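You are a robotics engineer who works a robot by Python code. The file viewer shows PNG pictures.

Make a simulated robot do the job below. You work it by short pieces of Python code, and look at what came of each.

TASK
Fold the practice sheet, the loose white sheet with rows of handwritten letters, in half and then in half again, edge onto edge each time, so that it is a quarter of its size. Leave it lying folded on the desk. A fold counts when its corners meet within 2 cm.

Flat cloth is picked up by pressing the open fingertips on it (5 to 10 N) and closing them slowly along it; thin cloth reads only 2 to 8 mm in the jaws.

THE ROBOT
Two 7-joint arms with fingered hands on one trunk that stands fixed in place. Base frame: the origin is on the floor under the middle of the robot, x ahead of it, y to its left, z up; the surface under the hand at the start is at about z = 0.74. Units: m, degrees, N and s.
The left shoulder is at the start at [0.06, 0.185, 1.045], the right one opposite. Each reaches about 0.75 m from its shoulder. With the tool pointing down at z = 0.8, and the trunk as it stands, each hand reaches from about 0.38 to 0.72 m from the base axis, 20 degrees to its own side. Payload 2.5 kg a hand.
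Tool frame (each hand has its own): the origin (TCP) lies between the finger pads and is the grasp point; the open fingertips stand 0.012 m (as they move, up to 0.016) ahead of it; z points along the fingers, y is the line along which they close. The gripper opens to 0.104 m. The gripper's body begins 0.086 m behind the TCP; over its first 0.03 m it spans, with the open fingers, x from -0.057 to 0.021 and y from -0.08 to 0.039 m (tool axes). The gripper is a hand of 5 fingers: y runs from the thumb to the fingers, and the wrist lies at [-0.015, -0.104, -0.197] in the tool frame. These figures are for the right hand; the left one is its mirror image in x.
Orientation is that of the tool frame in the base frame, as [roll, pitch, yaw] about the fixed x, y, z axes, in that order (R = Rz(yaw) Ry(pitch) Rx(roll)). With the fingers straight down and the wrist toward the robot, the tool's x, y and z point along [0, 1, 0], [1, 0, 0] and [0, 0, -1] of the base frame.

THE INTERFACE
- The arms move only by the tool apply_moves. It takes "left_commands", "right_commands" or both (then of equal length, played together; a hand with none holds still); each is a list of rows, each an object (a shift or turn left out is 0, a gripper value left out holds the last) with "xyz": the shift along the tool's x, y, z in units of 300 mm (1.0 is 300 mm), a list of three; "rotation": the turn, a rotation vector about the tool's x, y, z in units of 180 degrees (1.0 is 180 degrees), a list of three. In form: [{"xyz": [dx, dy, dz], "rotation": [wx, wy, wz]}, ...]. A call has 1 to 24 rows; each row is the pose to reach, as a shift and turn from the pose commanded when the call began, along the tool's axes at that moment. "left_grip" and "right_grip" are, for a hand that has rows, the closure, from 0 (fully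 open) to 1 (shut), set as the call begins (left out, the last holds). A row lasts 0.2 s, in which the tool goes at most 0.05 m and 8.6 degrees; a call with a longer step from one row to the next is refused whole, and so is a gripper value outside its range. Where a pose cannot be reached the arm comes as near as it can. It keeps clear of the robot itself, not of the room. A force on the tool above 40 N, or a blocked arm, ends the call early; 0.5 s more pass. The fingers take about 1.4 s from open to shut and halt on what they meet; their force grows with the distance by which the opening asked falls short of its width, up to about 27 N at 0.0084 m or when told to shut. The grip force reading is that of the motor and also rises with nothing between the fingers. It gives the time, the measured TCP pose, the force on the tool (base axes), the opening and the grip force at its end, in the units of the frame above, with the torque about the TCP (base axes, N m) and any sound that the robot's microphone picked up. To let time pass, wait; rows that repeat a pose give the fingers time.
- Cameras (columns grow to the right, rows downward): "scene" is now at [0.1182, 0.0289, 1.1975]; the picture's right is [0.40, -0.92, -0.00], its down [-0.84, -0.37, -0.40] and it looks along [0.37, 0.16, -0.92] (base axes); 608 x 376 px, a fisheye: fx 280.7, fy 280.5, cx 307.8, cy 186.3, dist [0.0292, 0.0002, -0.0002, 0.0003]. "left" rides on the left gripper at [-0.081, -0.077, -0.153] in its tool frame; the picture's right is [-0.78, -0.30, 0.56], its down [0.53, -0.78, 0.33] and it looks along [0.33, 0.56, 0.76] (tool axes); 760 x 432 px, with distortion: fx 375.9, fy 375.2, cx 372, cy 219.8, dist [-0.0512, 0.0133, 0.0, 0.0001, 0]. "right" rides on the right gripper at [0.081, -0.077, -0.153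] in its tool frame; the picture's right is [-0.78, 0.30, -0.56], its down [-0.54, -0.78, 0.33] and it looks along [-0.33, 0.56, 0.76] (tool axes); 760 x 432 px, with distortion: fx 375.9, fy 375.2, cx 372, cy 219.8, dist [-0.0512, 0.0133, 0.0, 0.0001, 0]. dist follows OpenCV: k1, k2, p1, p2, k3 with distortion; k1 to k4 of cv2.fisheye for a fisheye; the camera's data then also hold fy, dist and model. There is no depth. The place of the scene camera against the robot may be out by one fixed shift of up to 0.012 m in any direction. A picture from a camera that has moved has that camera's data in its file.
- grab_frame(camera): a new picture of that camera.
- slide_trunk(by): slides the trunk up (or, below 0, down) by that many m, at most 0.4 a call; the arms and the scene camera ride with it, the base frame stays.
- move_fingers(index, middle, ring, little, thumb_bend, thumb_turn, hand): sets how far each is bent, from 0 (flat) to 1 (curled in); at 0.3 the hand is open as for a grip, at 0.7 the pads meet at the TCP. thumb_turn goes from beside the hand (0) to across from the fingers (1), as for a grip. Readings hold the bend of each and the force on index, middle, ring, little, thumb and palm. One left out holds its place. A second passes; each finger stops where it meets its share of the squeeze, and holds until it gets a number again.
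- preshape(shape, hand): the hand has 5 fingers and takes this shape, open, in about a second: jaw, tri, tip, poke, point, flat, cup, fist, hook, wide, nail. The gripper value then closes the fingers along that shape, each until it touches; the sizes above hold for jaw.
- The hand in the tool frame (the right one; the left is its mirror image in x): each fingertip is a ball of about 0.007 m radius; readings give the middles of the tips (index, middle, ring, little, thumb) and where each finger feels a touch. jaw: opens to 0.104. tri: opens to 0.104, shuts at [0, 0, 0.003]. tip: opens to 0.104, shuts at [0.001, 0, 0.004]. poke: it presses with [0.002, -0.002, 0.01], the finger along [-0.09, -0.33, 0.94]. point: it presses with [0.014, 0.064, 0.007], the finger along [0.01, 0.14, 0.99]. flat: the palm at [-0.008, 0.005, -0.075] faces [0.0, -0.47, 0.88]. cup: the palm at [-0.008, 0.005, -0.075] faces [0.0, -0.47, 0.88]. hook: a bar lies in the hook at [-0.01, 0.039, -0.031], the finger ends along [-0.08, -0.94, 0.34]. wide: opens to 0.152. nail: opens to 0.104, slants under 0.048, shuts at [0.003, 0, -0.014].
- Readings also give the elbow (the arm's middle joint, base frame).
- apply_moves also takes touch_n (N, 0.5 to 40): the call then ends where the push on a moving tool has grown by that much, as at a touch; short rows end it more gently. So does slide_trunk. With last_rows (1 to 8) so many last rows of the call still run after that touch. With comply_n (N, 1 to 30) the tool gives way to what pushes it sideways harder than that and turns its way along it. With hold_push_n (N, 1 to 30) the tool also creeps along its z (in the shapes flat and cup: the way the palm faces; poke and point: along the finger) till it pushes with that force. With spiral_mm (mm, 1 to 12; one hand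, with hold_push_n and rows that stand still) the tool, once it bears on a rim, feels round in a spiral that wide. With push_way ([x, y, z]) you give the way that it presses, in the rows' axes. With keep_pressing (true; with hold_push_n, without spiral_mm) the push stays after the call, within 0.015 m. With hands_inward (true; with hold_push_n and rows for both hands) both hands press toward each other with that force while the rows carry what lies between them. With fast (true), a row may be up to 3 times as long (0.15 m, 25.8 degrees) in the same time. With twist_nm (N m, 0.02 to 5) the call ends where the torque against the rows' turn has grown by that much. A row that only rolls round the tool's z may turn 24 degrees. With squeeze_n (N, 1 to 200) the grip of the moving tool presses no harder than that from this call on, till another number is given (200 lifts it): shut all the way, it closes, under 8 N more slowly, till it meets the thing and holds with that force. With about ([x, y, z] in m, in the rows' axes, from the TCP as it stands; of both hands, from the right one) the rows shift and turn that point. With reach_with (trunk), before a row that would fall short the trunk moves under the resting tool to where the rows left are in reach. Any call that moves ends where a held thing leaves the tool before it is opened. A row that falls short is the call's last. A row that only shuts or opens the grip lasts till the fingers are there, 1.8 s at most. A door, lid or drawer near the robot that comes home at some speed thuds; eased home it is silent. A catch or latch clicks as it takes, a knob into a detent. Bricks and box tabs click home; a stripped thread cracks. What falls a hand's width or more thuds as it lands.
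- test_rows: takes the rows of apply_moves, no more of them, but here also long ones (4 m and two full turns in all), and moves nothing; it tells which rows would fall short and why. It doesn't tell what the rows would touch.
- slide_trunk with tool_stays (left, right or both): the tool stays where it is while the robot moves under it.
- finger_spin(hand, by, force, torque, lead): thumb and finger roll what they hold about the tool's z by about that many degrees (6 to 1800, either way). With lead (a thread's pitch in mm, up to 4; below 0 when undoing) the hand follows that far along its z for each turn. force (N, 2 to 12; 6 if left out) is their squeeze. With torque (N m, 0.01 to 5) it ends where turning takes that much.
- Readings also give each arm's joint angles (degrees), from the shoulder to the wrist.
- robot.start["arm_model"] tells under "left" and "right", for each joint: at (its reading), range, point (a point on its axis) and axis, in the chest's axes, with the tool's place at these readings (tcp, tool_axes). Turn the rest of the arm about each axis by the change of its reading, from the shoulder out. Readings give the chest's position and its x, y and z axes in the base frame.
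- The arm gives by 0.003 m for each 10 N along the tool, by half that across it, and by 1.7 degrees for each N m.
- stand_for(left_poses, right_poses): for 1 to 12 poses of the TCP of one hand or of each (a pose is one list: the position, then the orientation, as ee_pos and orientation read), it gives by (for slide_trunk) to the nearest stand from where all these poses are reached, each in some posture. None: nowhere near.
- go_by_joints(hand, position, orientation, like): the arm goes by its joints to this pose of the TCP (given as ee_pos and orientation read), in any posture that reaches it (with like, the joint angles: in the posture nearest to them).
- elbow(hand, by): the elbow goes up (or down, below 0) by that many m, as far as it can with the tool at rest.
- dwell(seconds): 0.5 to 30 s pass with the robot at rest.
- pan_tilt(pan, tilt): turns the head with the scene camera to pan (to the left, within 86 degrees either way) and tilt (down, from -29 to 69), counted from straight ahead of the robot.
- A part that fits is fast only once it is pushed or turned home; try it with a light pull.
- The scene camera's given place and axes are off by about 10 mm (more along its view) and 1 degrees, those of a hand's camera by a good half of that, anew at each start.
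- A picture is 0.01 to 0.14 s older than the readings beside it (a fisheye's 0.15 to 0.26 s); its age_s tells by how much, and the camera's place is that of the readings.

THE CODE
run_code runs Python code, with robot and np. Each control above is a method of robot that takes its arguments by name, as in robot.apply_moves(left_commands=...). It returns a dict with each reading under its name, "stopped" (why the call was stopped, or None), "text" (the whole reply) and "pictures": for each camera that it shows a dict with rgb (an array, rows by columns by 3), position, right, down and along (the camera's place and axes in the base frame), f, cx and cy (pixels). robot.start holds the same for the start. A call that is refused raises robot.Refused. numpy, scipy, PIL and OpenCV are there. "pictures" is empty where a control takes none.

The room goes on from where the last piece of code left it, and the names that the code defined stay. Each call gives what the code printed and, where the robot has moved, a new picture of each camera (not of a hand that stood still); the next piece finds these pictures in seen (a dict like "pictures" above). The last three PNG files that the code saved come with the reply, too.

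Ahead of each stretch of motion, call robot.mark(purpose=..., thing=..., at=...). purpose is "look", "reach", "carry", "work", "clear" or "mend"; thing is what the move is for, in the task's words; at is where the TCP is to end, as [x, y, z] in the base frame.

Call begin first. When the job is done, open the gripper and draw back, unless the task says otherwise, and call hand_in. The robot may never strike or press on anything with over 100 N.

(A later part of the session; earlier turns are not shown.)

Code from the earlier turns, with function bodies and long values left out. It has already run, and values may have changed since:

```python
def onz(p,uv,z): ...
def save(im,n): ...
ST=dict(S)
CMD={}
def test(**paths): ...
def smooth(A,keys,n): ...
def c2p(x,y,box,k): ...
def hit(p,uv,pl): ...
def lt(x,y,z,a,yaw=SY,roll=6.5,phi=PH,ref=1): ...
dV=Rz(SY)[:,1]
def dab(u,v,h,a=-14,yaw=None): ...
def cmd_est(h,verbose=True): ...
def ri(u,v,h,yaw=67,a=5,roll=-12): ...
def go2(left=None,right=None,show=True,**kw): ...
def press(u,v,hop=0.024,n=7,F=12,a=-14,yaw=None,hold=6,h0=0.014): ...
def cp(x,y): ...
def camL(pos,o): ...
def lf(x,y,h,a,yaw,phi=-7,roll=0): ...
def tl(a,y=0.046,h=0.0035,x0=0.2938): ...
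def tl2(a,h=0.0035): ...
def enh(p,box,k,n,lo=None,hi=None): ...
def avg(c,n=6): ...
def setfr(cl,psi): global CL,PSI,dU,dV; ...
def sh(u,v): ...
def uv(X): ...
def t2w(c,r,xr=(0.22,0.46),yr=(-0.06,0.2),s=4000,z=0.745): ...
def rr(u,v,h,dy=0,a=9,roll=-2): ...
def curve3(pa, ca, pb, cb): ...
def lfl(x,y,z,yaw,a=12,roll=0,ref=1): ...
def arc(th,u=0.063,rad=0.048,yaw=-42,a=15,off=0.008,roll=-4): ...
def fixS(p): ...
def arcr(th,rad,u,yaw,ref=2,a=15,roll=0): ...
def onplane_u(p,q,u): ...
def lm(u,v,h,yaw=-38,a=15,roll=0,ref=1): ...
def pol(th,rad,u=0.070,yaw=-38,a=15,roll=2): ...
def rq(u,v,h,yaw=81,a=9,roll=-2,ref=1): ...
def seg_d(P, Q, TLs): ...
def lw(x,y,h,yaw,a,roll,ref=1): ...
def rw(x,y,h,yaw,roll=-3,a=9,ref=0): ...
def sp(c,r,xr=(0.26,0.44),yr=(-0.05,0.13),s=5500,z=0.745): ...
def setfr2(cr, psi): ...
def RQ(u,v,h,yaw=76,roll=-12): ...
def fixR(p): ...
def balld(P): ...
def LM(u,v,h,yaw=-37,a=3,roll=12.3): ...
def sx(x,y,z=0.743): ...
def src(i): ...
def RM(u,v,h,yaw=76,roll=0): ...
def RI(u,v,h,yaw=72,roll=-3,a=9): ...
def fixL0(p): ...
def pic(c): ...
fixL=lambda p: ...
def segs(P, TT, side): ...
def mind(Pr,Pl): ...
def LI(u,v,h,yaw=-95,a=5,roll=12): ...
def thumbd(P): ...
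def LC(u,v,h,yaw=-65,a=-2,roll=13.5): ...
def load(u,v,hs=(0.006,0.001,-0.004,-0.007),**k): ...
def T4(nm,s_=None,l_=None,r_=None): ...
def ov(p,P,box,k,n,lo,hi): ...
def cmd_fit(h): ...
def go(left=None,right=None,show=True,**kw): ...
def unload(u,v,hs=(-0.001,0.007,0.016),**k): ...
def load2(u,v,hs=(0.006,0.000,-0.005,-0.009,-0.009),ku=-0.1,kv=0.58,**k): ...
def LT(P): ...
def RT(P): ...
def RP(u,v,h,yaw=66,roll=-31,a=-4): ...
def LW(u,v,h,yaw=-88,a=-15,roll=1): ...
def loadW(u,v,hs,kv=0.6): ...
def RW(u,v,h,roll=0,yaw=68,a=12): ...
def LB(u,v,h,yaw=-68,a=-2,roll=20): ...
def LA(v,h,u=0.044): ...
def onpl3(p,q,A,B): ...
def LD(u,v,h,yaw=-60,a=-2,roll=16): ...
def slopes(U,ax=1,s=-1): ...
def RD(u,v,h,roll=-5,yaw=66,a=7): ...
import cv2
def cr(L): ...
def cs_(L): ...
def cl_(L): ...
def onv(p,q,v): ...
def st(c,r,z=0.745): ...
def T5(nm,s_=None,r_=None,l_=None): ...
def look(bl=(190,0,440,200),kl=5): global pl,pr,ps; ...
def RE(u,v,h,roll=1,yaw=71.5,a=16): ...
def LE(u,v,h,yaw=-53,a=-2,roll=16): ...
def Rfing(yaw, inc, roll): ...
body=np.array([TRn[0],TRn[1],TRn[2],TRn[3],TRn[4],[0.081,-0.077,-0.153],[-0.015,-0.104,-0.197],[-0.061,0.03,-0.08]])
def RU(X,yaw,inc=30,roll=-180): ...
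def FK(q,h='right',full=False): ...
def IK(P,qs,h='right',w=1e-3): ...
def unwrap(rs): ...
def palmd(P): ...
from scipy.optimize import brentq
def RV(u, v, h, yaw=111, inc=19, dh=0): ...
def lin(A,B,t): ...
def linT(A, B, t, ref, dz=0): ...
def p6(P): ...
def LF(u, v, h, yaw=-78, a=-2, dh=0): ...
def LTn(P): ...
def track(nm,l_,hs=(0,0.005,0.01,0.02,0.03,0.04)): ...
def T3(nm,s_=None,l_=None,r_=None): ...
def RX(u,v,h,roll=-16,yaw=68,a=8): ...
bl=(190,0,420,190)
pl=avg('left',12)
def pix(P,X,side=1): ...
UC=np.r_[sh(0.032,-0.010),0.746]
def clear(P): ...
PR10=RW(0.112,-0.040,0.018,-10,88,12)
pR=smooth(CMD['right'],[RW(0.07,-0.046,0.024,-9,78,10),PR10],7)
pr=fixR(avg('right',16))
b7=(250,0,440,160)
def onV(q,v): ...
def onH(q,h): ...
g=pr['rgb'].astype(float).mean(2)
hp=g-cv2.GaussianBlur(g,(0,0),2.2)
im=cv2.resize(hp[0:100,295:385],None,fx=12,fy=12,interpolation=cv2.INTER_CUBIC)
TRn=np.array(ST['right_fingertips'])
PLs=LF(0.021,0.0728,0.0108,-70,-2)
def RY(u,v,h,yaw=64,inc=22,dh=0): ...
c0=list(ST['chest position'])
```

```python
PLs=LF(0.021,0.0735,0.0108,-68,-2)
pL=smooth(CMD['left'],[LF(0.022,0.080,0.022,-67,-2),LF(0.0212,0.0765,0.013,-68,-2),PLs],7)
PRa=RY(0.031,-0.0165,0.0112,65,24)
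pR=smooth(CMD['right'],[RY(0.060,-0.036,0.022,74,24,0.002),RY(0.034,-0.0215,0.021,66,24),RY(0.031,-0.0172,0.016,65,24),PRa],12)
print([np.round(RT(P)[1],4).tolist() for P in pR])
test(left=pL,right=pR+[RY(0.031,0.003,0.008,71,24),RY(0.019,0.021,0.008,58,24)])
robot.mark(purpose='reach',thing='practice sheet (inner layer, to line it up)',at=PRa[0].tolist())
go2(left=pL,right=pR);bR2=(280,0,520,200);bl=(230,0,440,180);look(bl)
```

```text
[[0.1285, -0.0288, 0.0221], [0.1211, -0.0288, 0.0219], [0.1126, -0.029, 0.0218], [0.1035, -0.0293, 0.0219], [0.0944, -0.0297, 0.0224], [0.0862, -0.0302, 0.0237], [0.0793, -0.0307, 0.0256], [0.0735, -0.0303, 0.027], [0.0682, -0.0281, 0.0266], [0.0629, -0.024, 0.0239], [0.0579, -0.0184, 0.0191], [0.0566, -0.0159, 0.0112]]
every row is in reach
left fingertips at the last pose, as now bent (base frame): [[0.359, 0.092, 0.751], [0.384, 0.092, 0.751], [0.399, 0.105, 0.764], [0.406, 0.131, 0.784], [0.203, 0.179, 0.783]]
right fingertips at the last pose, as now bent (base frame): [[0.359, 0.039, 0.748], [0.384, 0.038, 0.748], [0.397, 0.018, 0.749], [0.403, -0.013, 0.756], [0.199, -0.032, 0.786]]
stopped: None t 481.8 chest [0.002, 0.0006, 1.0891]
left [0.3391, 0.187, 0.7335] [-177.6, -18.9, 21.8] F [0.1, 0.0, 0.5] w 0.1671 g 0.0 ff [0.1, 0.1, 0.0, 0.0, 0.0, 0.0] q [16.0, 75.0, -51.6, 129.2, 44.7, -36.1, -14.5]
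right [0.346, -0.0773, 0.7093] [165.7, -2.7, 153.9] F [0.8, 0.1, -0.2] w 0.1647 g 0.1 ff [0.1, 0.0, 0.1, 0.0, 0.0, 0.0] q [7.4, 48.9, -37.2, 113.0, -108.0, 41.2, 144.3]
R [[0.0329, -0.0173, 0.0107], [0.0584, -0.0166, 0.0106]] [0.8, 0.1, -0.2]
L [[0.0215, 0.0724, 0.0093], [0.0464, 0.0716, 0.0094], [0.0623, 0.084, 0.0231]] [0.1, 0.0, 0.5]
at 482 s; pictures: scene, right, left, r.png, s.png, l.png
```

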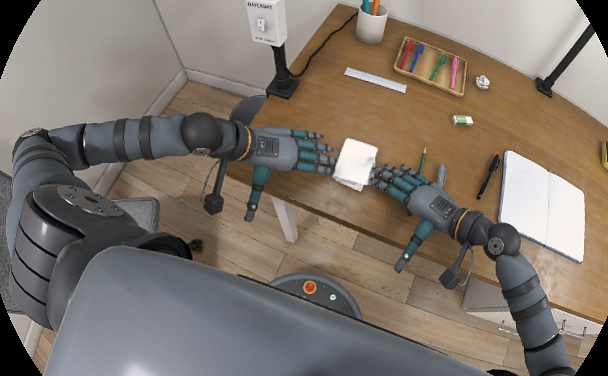

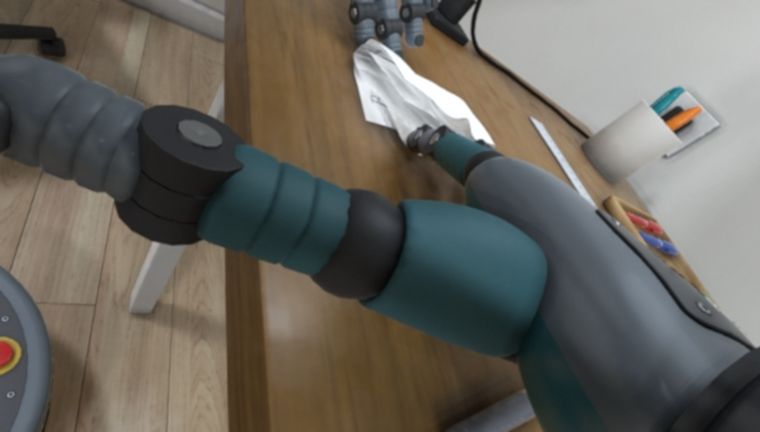

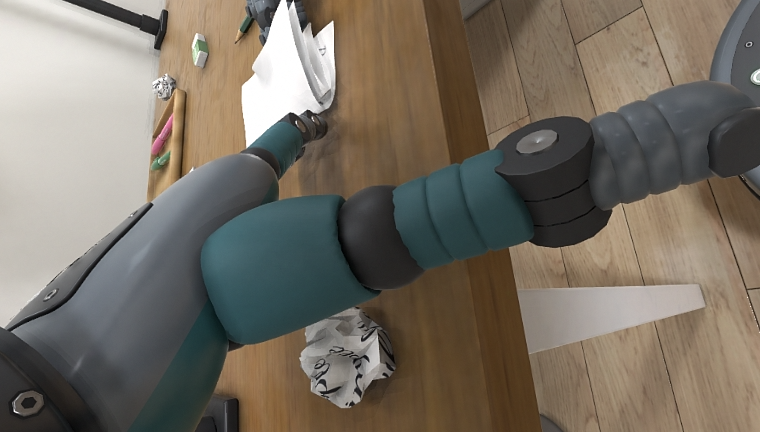

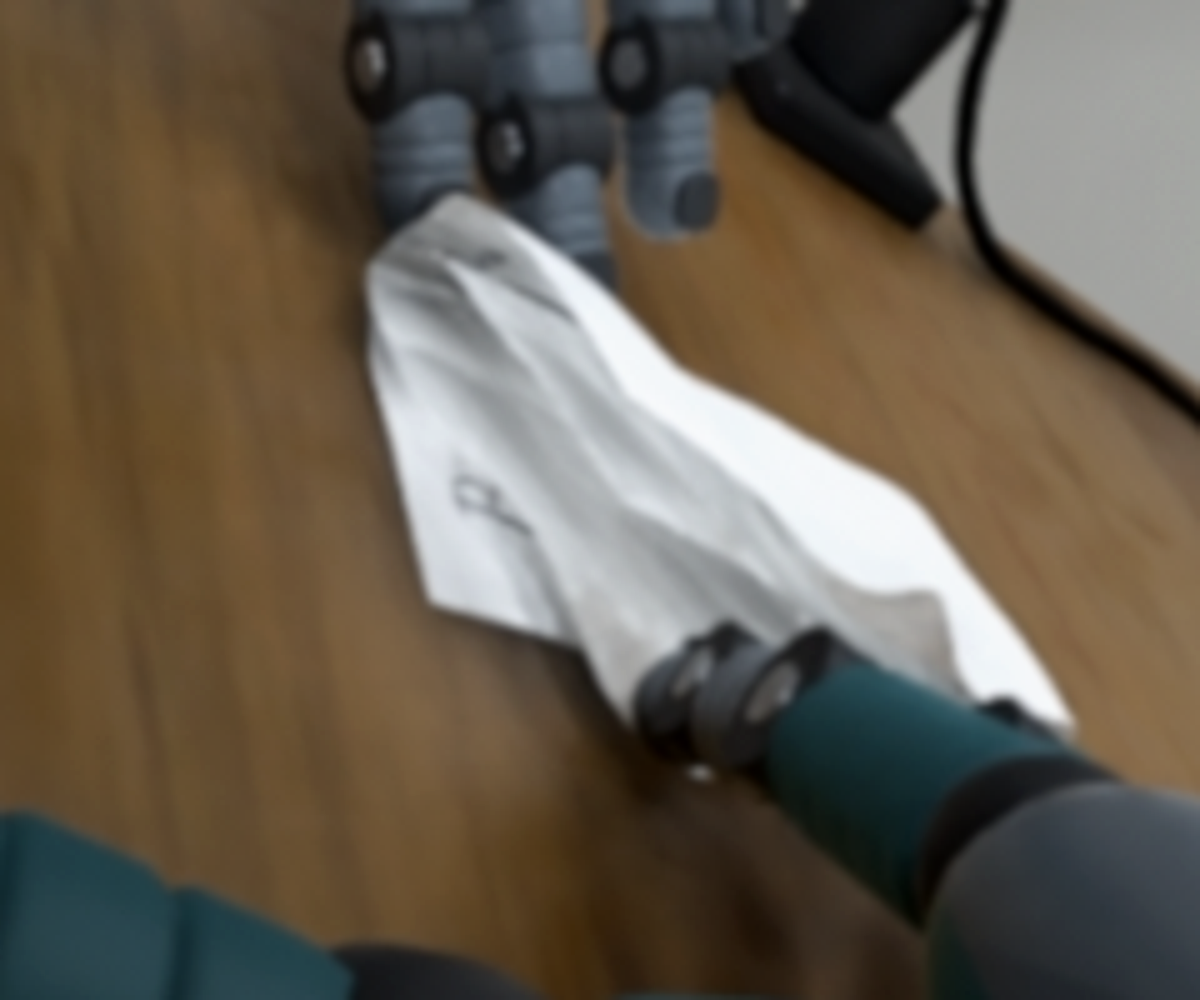

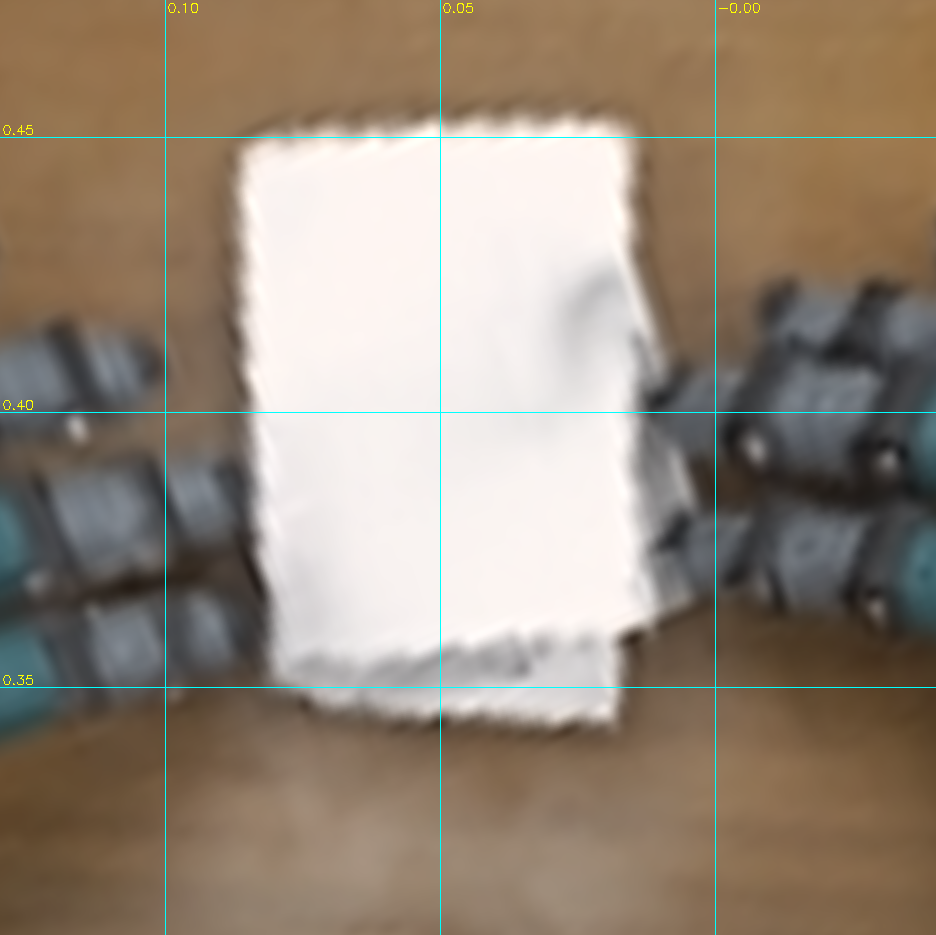

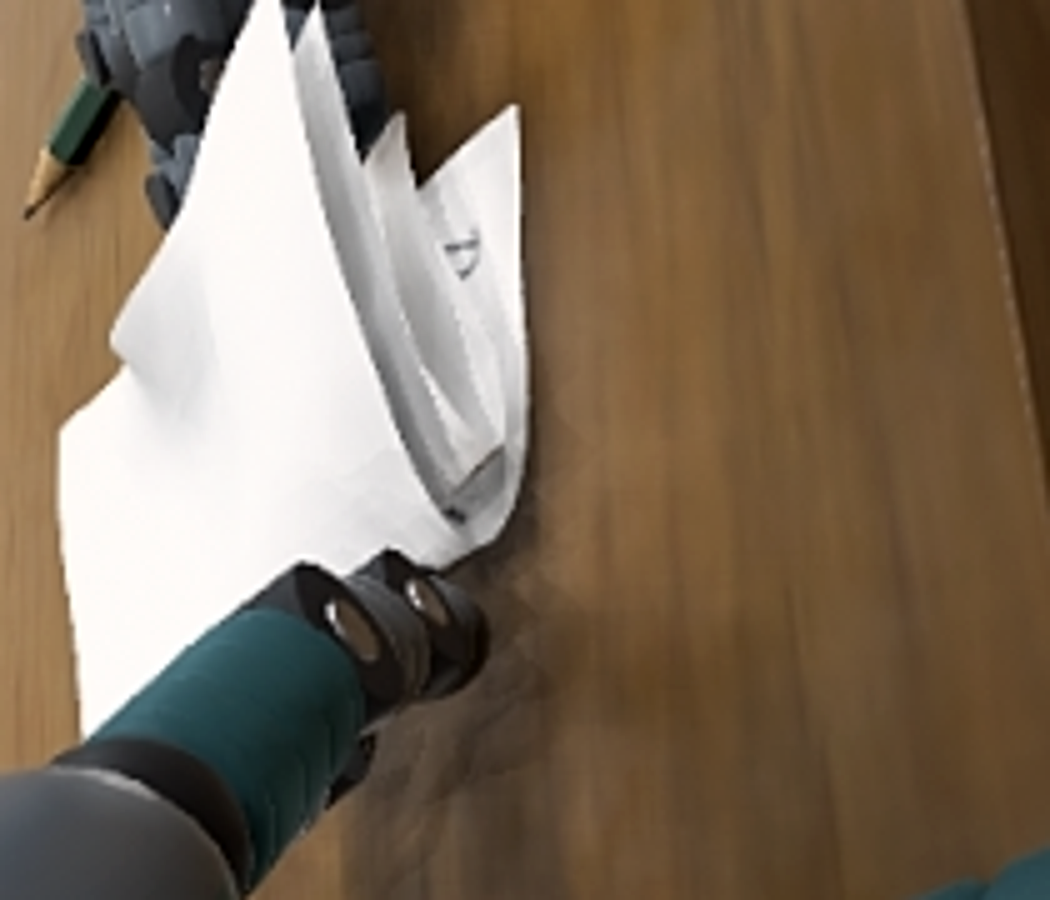

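```python
X=T4('UL',l_=(402,113),s_=(693,600))
PRb=RY(0.029,0.003,0.0108,70,23,0.0005)
pR=smooth(CMD['right'],[RY(0.0295,-0.010,0.0122,66,24,0.001),PRb],6)
robot.mark(purpose='reach',thing='practice sheet (inner layer, to line it up)',at=PRb[0].tolist())
go2(left=[LF(0.021,0.0735,0.012,-68,-2)]*6,right=pR);PLs=CMD['left'];look(bl)
```

```text
UL [ 0.0249 -0.0138  0.007 ] [array([-0.1, -0.8]), array([ 1.7, -1.7])]
stopped: None t 483.5 chest [0.002, 0.0007, 1.0891]
left [0.339, 0.1878, 0.7359] [-177.6, -18.9, 21.8] F [0.4, 0.5, -0.8] w 0.1671 g 0.0 ff [0.0, 0.0, 0.1, 0.1, 0.0, 0.1] q [16.0, 75.1, -51.5, 129.5, 44.7, -36.2, -14.3]
right [0.3481, -0.0595, 0.7094] [165.0, -1.9, 159.3] F [0.1, -0.2, 0.4] w 0.1647 g 0.0 ff [0.1, 0.0, 0.1, 0.2, 0.1, 0.0] q [11.3, 45.4, -39.8, 110.0, -105.3, 44.2, 138.5]
R [[0.0276, 0.0028, 0.0116], [0.053, 0.0059, 0.0121]] [0.1, -0.2, 0.4]
L [[0.0214, 0.0732, 0.0117], [0.0464, 0.0724, 0.0118], [0.0623, 0.0848, 0.0255]] [0.4, 0.5, -0.8]
at 484 s; pictures: scene, right, r.png, s.png, l.png
```

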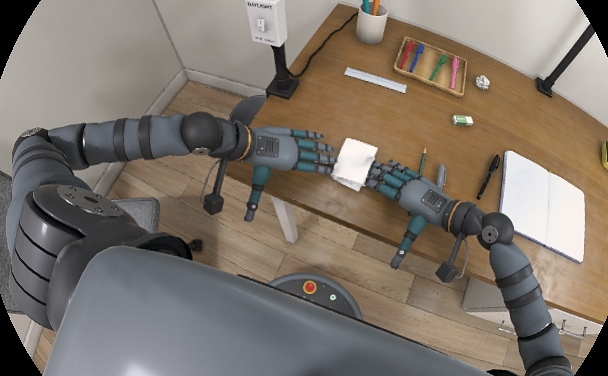

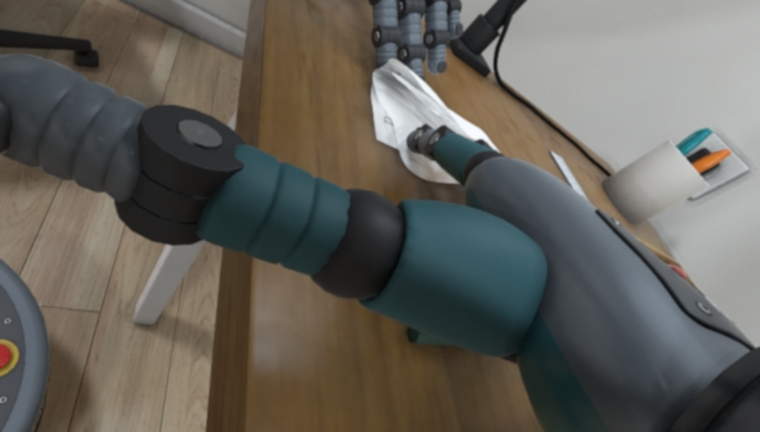

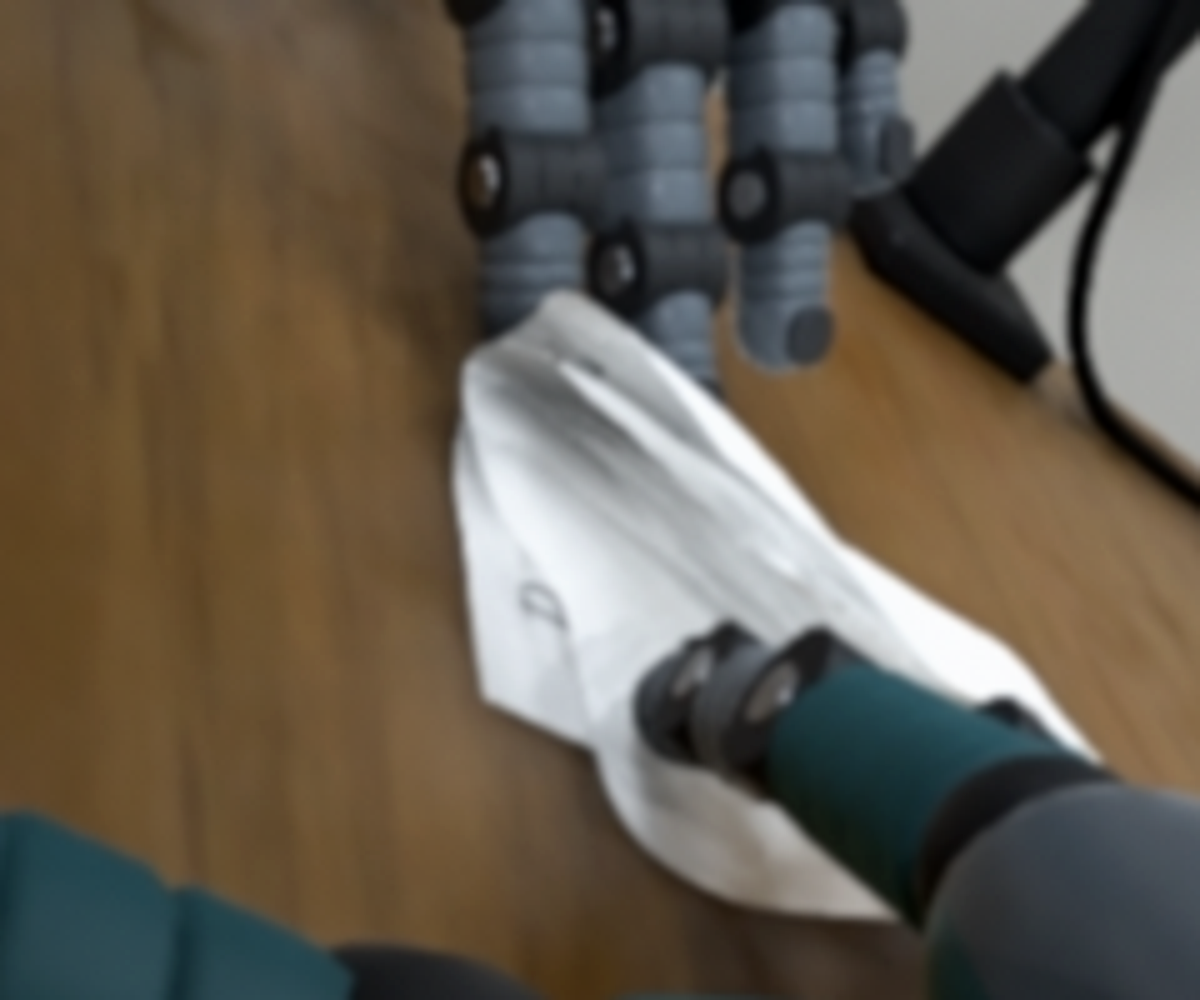

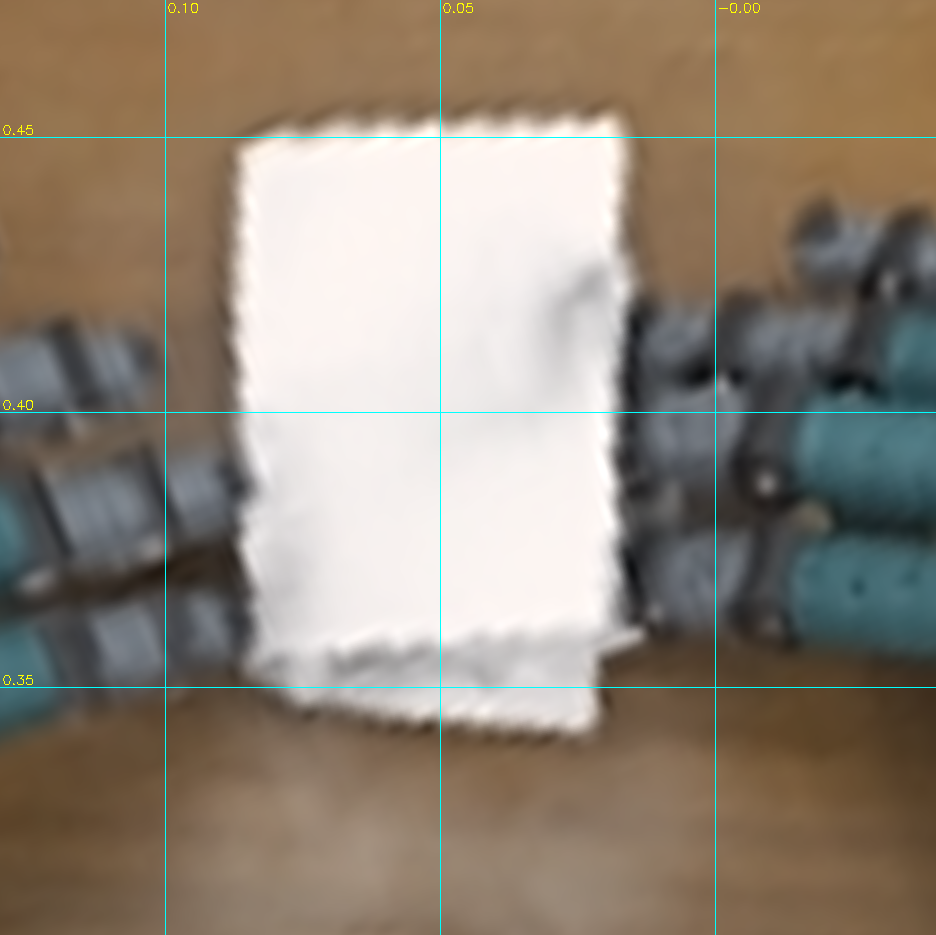

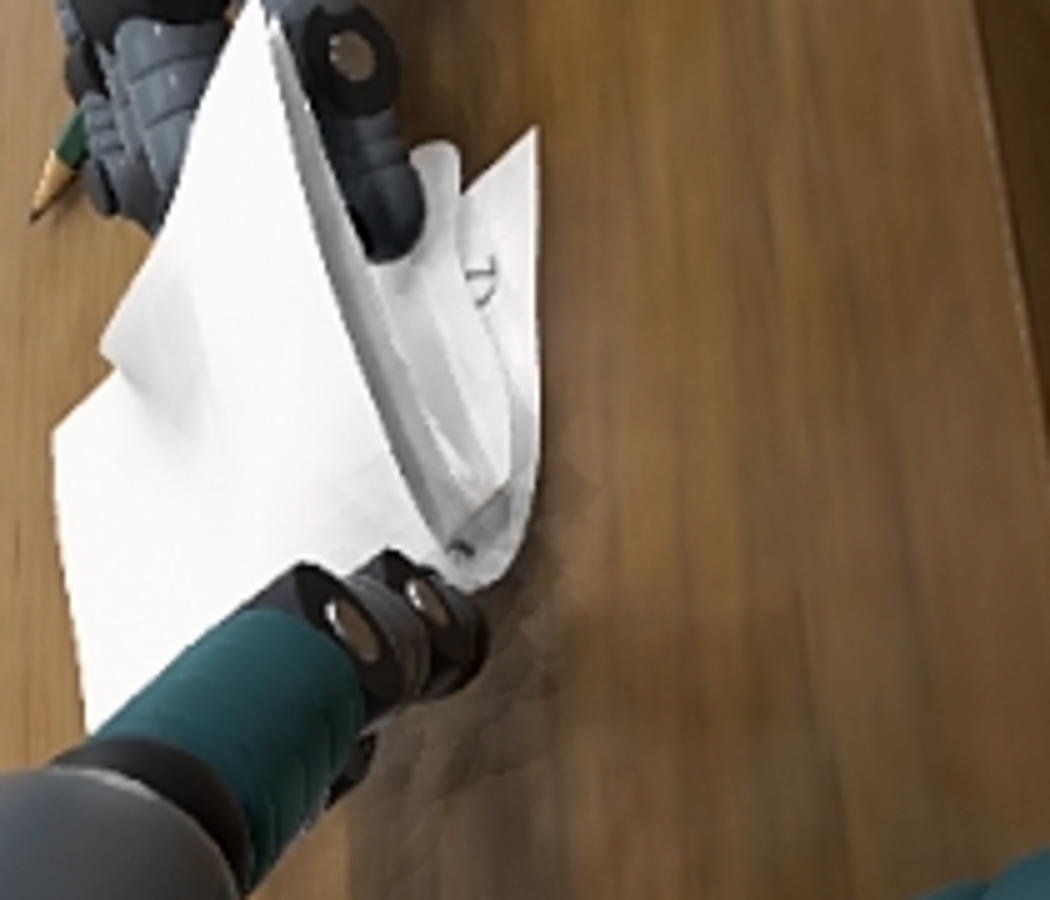

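```python
def swv(deg,h,u0=0.029,v0=0.003,yaw0=70,piv=(0.107,0.064),inc=23,dh=0):
    a=np.radians(-deg);r=np.array([u0-piv[0],v0-piv[1]]);r=np.array([[np.cos(a),-np.sin(a)],[np.sin(a),np.cos(a)]])@r
    return RY(piv[0]+r[0],piv[1]+r[1],h,yaw0-deg,inc,dh)
pR=[swv(0,0.0095),swv(0,0.0082),swv(0,0.0074),swv(1,0.0074),swv(2.5,0.0074),swv(4,0.0074),swv(5.5,0.0074),swv(7,0.0074)]
robot.mark(purpose='work',thing='practice sheet (line up the inner layer)',at=pR[-1][0].tolist())
go2(left=[PLs]*8,right=pR);look(bl)
```

```text
stopped: None t 486.3 chest [0.0018, 0.0008, 1.0891]
left [0.3389, 0.1879, 0.736] [-177.6, -18.9, 21.8] F [1.4, -0.1, -0.5] w 0.1671 g 0.0 ff [0.0, 0.1, 0.0, 0.0, 0.0, 0.0] q [16.1, 75.1, -51.5, 129.4, 44.8, -36.2, -14.4]
right [0.331, -0.0459, 0.7055] [164.4, -3.3, 151.7] F [-1.2, -0.5, 0.1] w 0.1647 g 0.0 ff [0.0, 0.0, 0.0, 0.1, 0.0, 0.0] q [3.6, 44.1, -38.1, 116.2, -120.0, 40.0, 153.0]
R [[0.0222, 0.0124, 0.0088], [0.0478, 0.012, 0.0089]] [-1.2, -0.5, 0.1]
L [[0.0214, 0.0733, 0.0118], [0.0463, 0.0725, 0.0119], [0.0622, 0.0849, 0.0256]] [1.4, -0.1, -0.5]
at 486 s; pictures: scene, right, r.png, s.png, l.png
```

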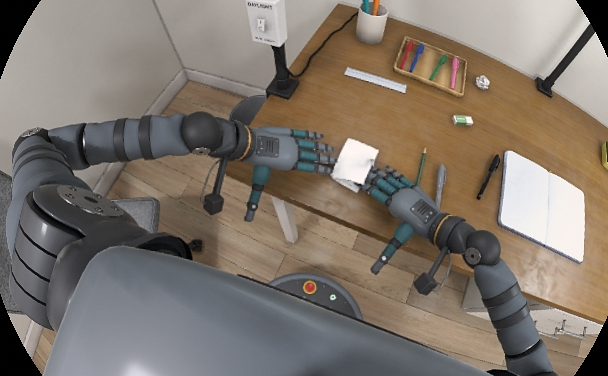

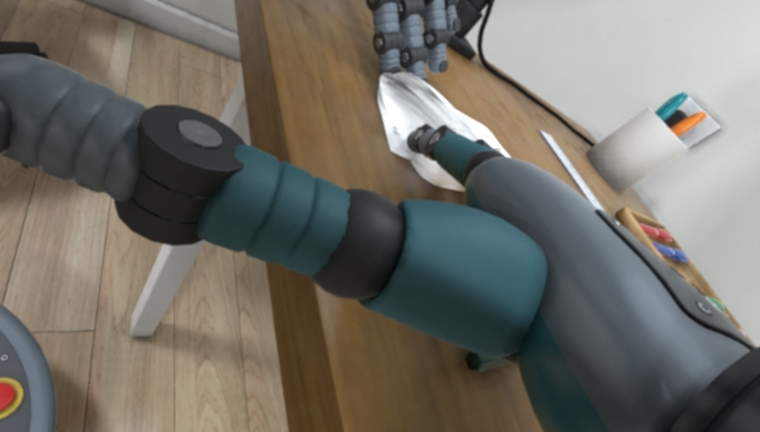

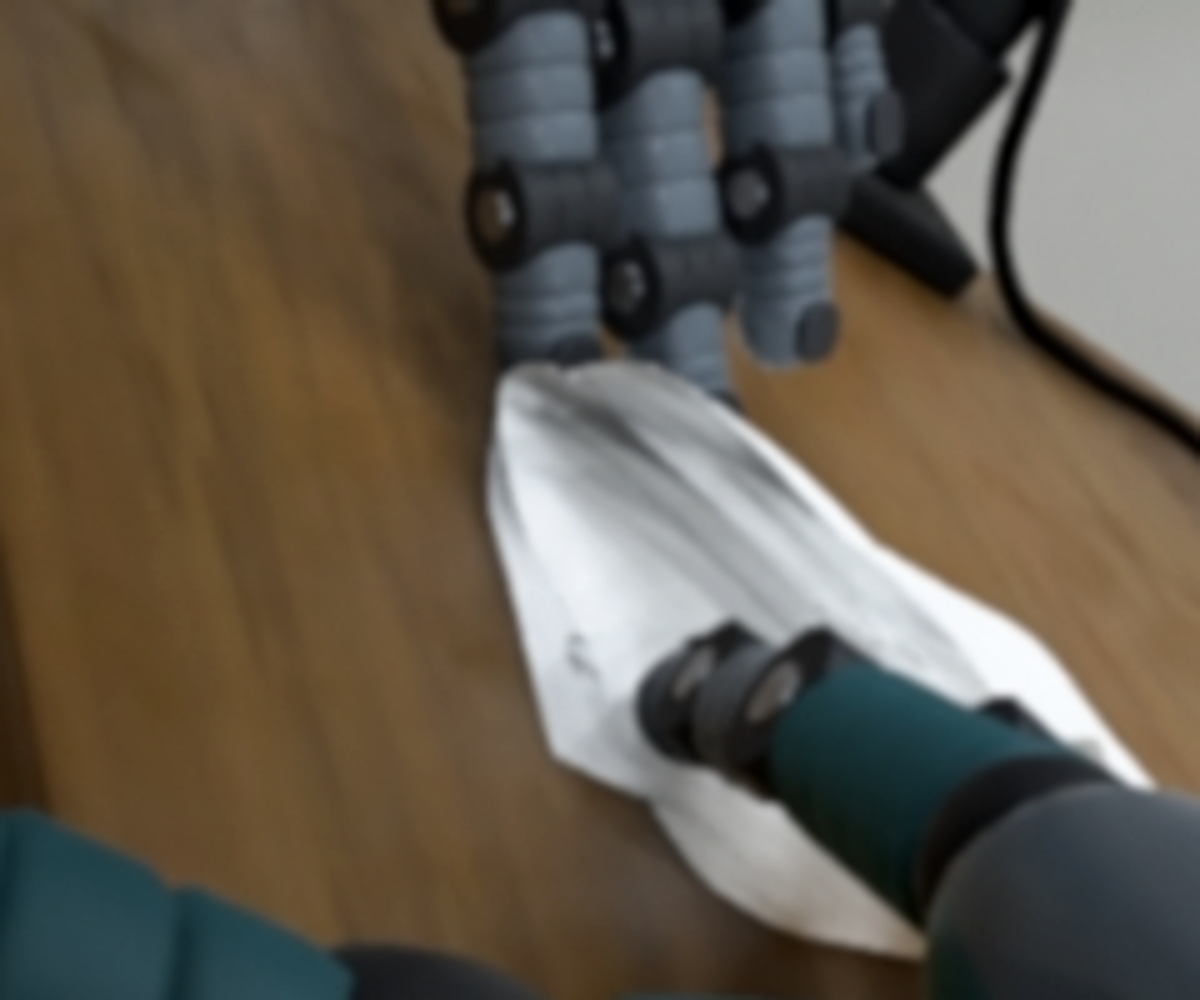

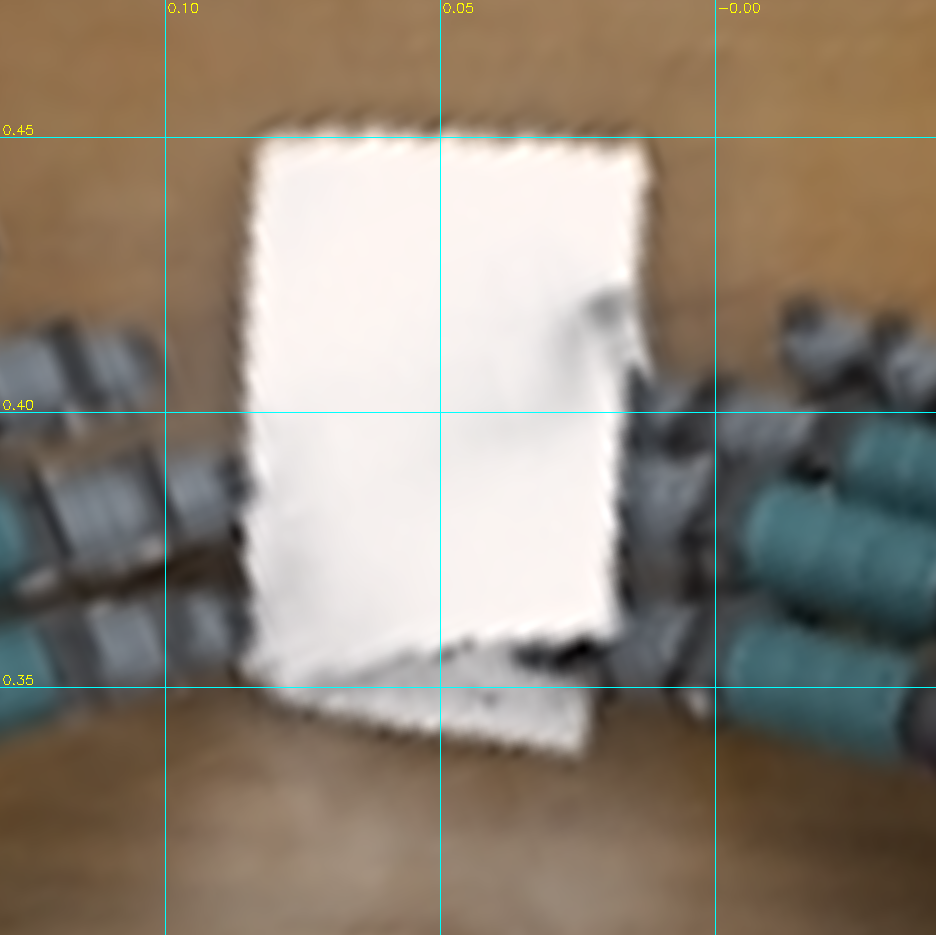

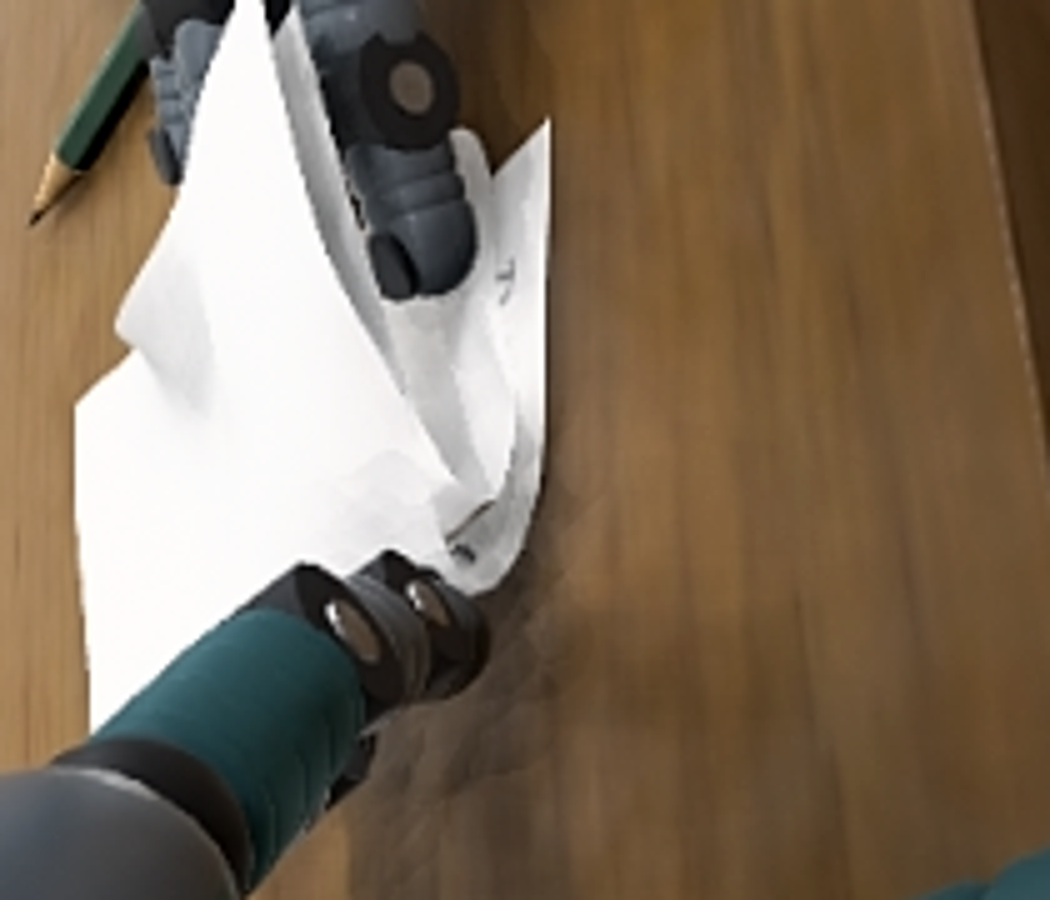

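```python
LLb=T4('LL',l_=(550,117),r_=(555,755),s_=(586,752))
X=T4('cross',l_=(493,175),r_=(650,803))
for h in(0.002,0.005,0.008): print(h,np.round(uv(onz(pl,c2p(465,130,bl,5),0.74+h)),4),[np.round(uv(onz(pr,c2p(*q,bR2,5),0.74+h))[0][:2],4).tolist() for q in[(690,865),(730,905),(800,938),(920,960)]])
X=T4('fold far',s_=(258,138),r_=(1035,635));X=T4('CR',s_=(648,145),l_=(77,405));X=T4('LR',s_=(620,638),l_=(255,-10))
print(np.mean([robot.dwell(seconds=0.5)['right_wrist_force'] for _ in range(0)]) if False else ST.get('right_mean force'),ST['right_touch'] if 'right_touch' in ST else None)
```

```text
LL [0.0009 0.0052 0.0022] [array([ 0.7, -0.8]), array([ 1.9, -0.6]), array([-1.6, -1.6])]
cross [0.0161 0.0017 0.0017] [array([ 0.2, -0. ]), array([ 0.2, -0.1])]
0.002 [[ 0.0211 -0.0102  0.002 ]] [[0.0172, -0.0077], [0.0211, -0.0126], [0.0318, -0.0152], [0.0561, -0.0136]]
0.005 [[ 0.017  -0.0048  0.005 ]] [[0.0123, -0.0115], [0.0161, -0.0163], [0.0264, -0.0187], [0.0499, -0.0172]]
0.008 [[0.0128 0.0006 0.008 ]] [[0.0073, -0.0152], [0.011, -0.0199], [0.021, -0.0223], [0.0437, -0.0208]]
fold far [0.1103 0.0557 0.0149] [array([ 2.7, -1.3]), array([-7.5, -3.3])]
CR [ 0.0947 -0.0083  0.025 ] [array([-0.1, -0.4]), array([ 0.7, -0.8])]
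LR [0.0044 0.0018 0.0386] [array([-0.2, -1.6]), array([ 3.5, -3.8])]
[-0.18, -0.05, -0.22] [[0.0109, 0.0899, -0.0132], None, None, None, None]
at 486 s; pictures: none, as the robot has not moved
```

```python
kw=dict(u0=0.0221,v0=0.013,yaw0=63,piv=(0.106,0.060))
pR=[swv(0,0.0062,**kw),swv(0,0.0052,**kw),swv(0.5,0.005,**kw),swv(1.5,0.005,**kw),swv(3,0.005,**kw),swv(4.5,0.005,**kw),swv(6,0.005,**kw)]
test(right=pR)
robot.mark(purpose='work',thing='practice sheet (line up the inner layer)',at=pR[-1][0].tolist())
go2(left=[PLs]*7,right=pR);look(bl)
```

```text
every row is in reach
right fingertips at the last pose, as now bent (base frame): [[0.357, 0.04, 0.744], [0.383, 0.038, 0.745], [0.395, 0.018, 0.745], [0.4, -0.013, 0.752], [0.196, -0.028, 0.781]]
stopped: None t 488.1 chest [0.0013, 0.0012, 1.0892]
left [0.3387, 0.1882, 0.736] [-177.7, -18.8, 21.8] F [0.2, 1.2, 1.2] w 0.1672 g 0.0 ff [0.0, 0.1, 0.0, 0.1, 0.0, 0.0] q [16.0, 75.1, -51.5, 129.3, 44.9, -36.0, -14.5]
right [0.3188, -0.0343, 0.7029] [164.1, -3.2, 145.5] F [0.6, -2.1, 2.3] w 0.1655 g 0.1 ff [0.0, 0.0, 0.0, 0.1, 0.1, 0.0] q [-5.8, 37.5, -32.2, 120.3, -133.9, 42.2, 160.4]
R [[0.0205, 0.0198, 0.008], [0.0447, 0.0171, 0.0082]] [0.6, -2.1, 2.3]
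L [[0.0211, 0.0737, 0.012], [0.046, 0.0728, 0.012], [0.062, 0.0852, 0.0257]] [0.2, 1.2, 1.2]
at 488 s; pictures: scene, right, r.png, s.png, l.png
```

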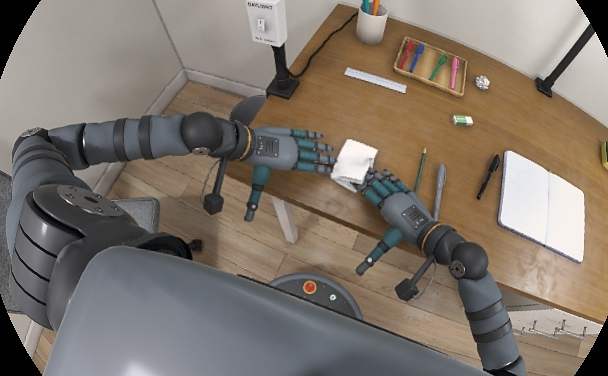

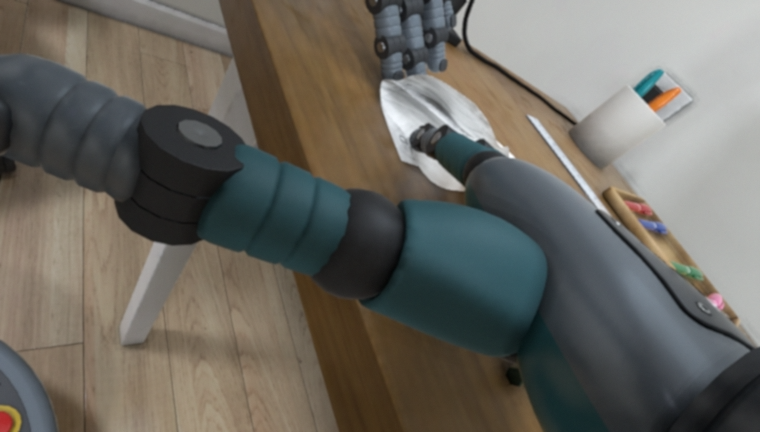

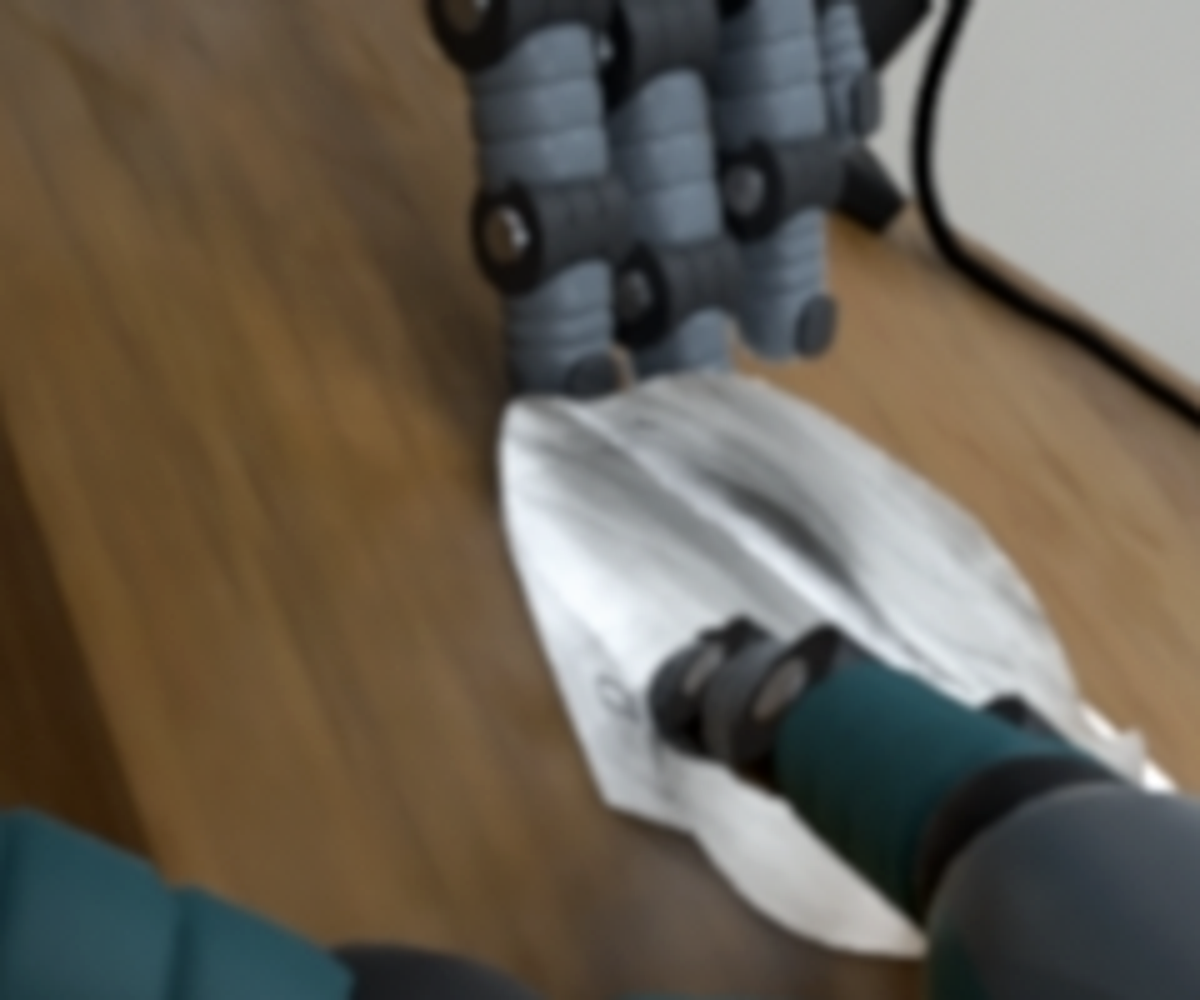

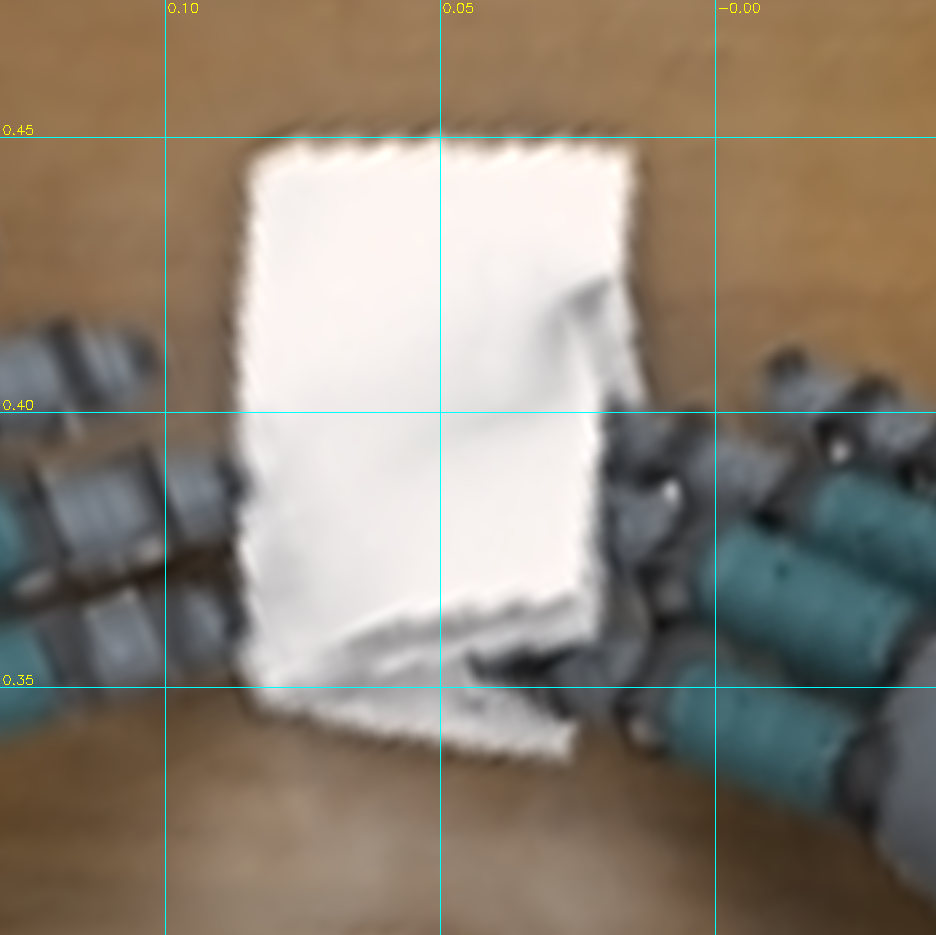

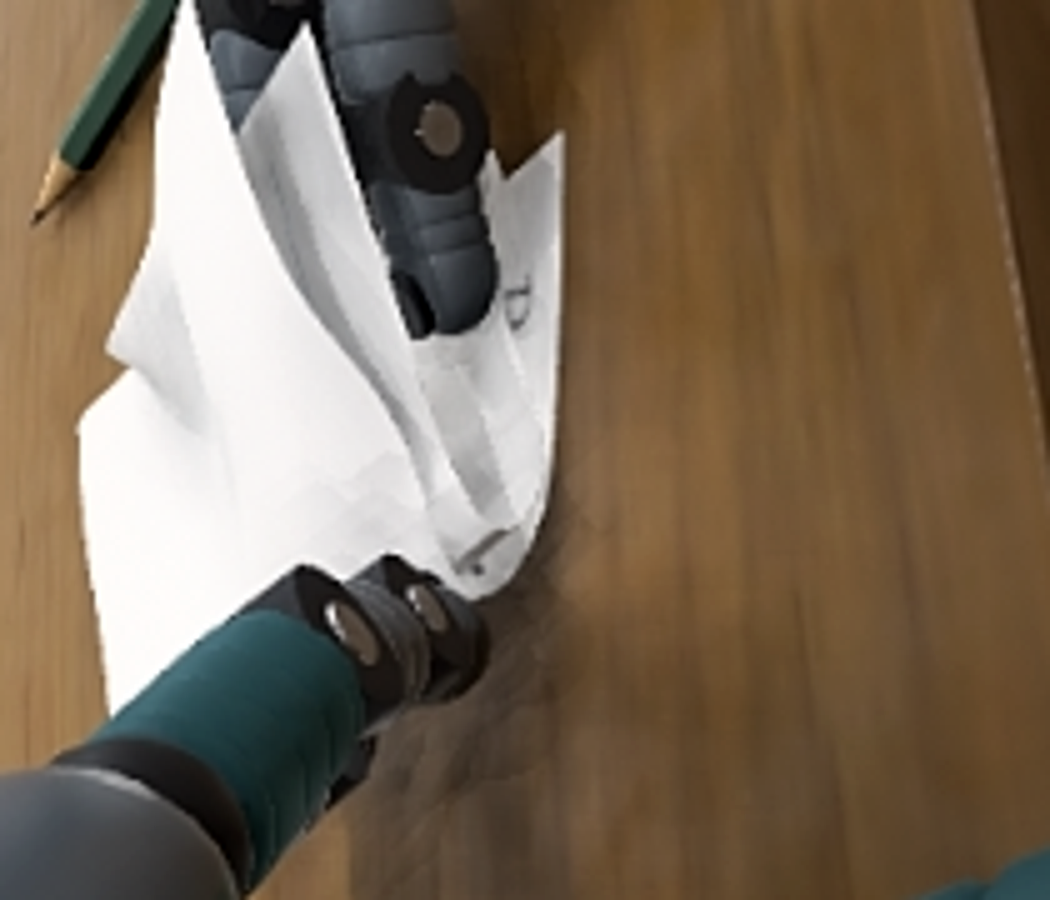

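```python
LLb=T4('LL',l_=(560,130),r_=(607,805),s_=(573,760))
X=T4('cross',l_=(508,177),r_=(693,835))
for h in(0.002,0.005,0.008): print(h,np.round(uv(onz(pl,c2p(492,150,bl,5),0.74+h)),4),[np.round(uv(onz(pr,c2p(*q,bR2,5),0.74+h))[0][:2],4).tolist() for q in[(735,885),(785,930),(830,950),(920,955)]])
X=T4('p',l_=(515,305),r_=(618,698))
enh(pl,(290,60,360,135),13,'l.png',120,250)
```

```text
LL [-0.0001  0.0076  0.0016] [array([ 0.7, -0.8]), array([ 0.7, -1.1]), array([-3.2, -1. ])]
cross [0.0136 0.0042 0.0016] [array([-1.6, -0.2]), array([-1.6,  0.7])]
0.002 [[ 0.0144 -0.0006  0.002 ]] [[0.0175, -0.0025], [0.0223, -0.0085], [0.0294, -0.0107], [0.0496, -0.0095]]
0.005 [[0.0103 0.0045 0.005 ]] [[0.0119, -0.0057], [0.0166, -0.0115], [0.0234, -0.0136], [0.0429, -0.0125]]
0.008 [[0.0063 0.0097 0.008 ]] [[0.0063, -0.0089], [0.0108, -0.0145], [0.0174, -0.0166], [0.0362, -0.0155]]
p [0.0138 0.0251 0.0021] [array([-1.5, -0.1]), array([-1.5,  0.7])]
at 488 s; pictures: l.png
```

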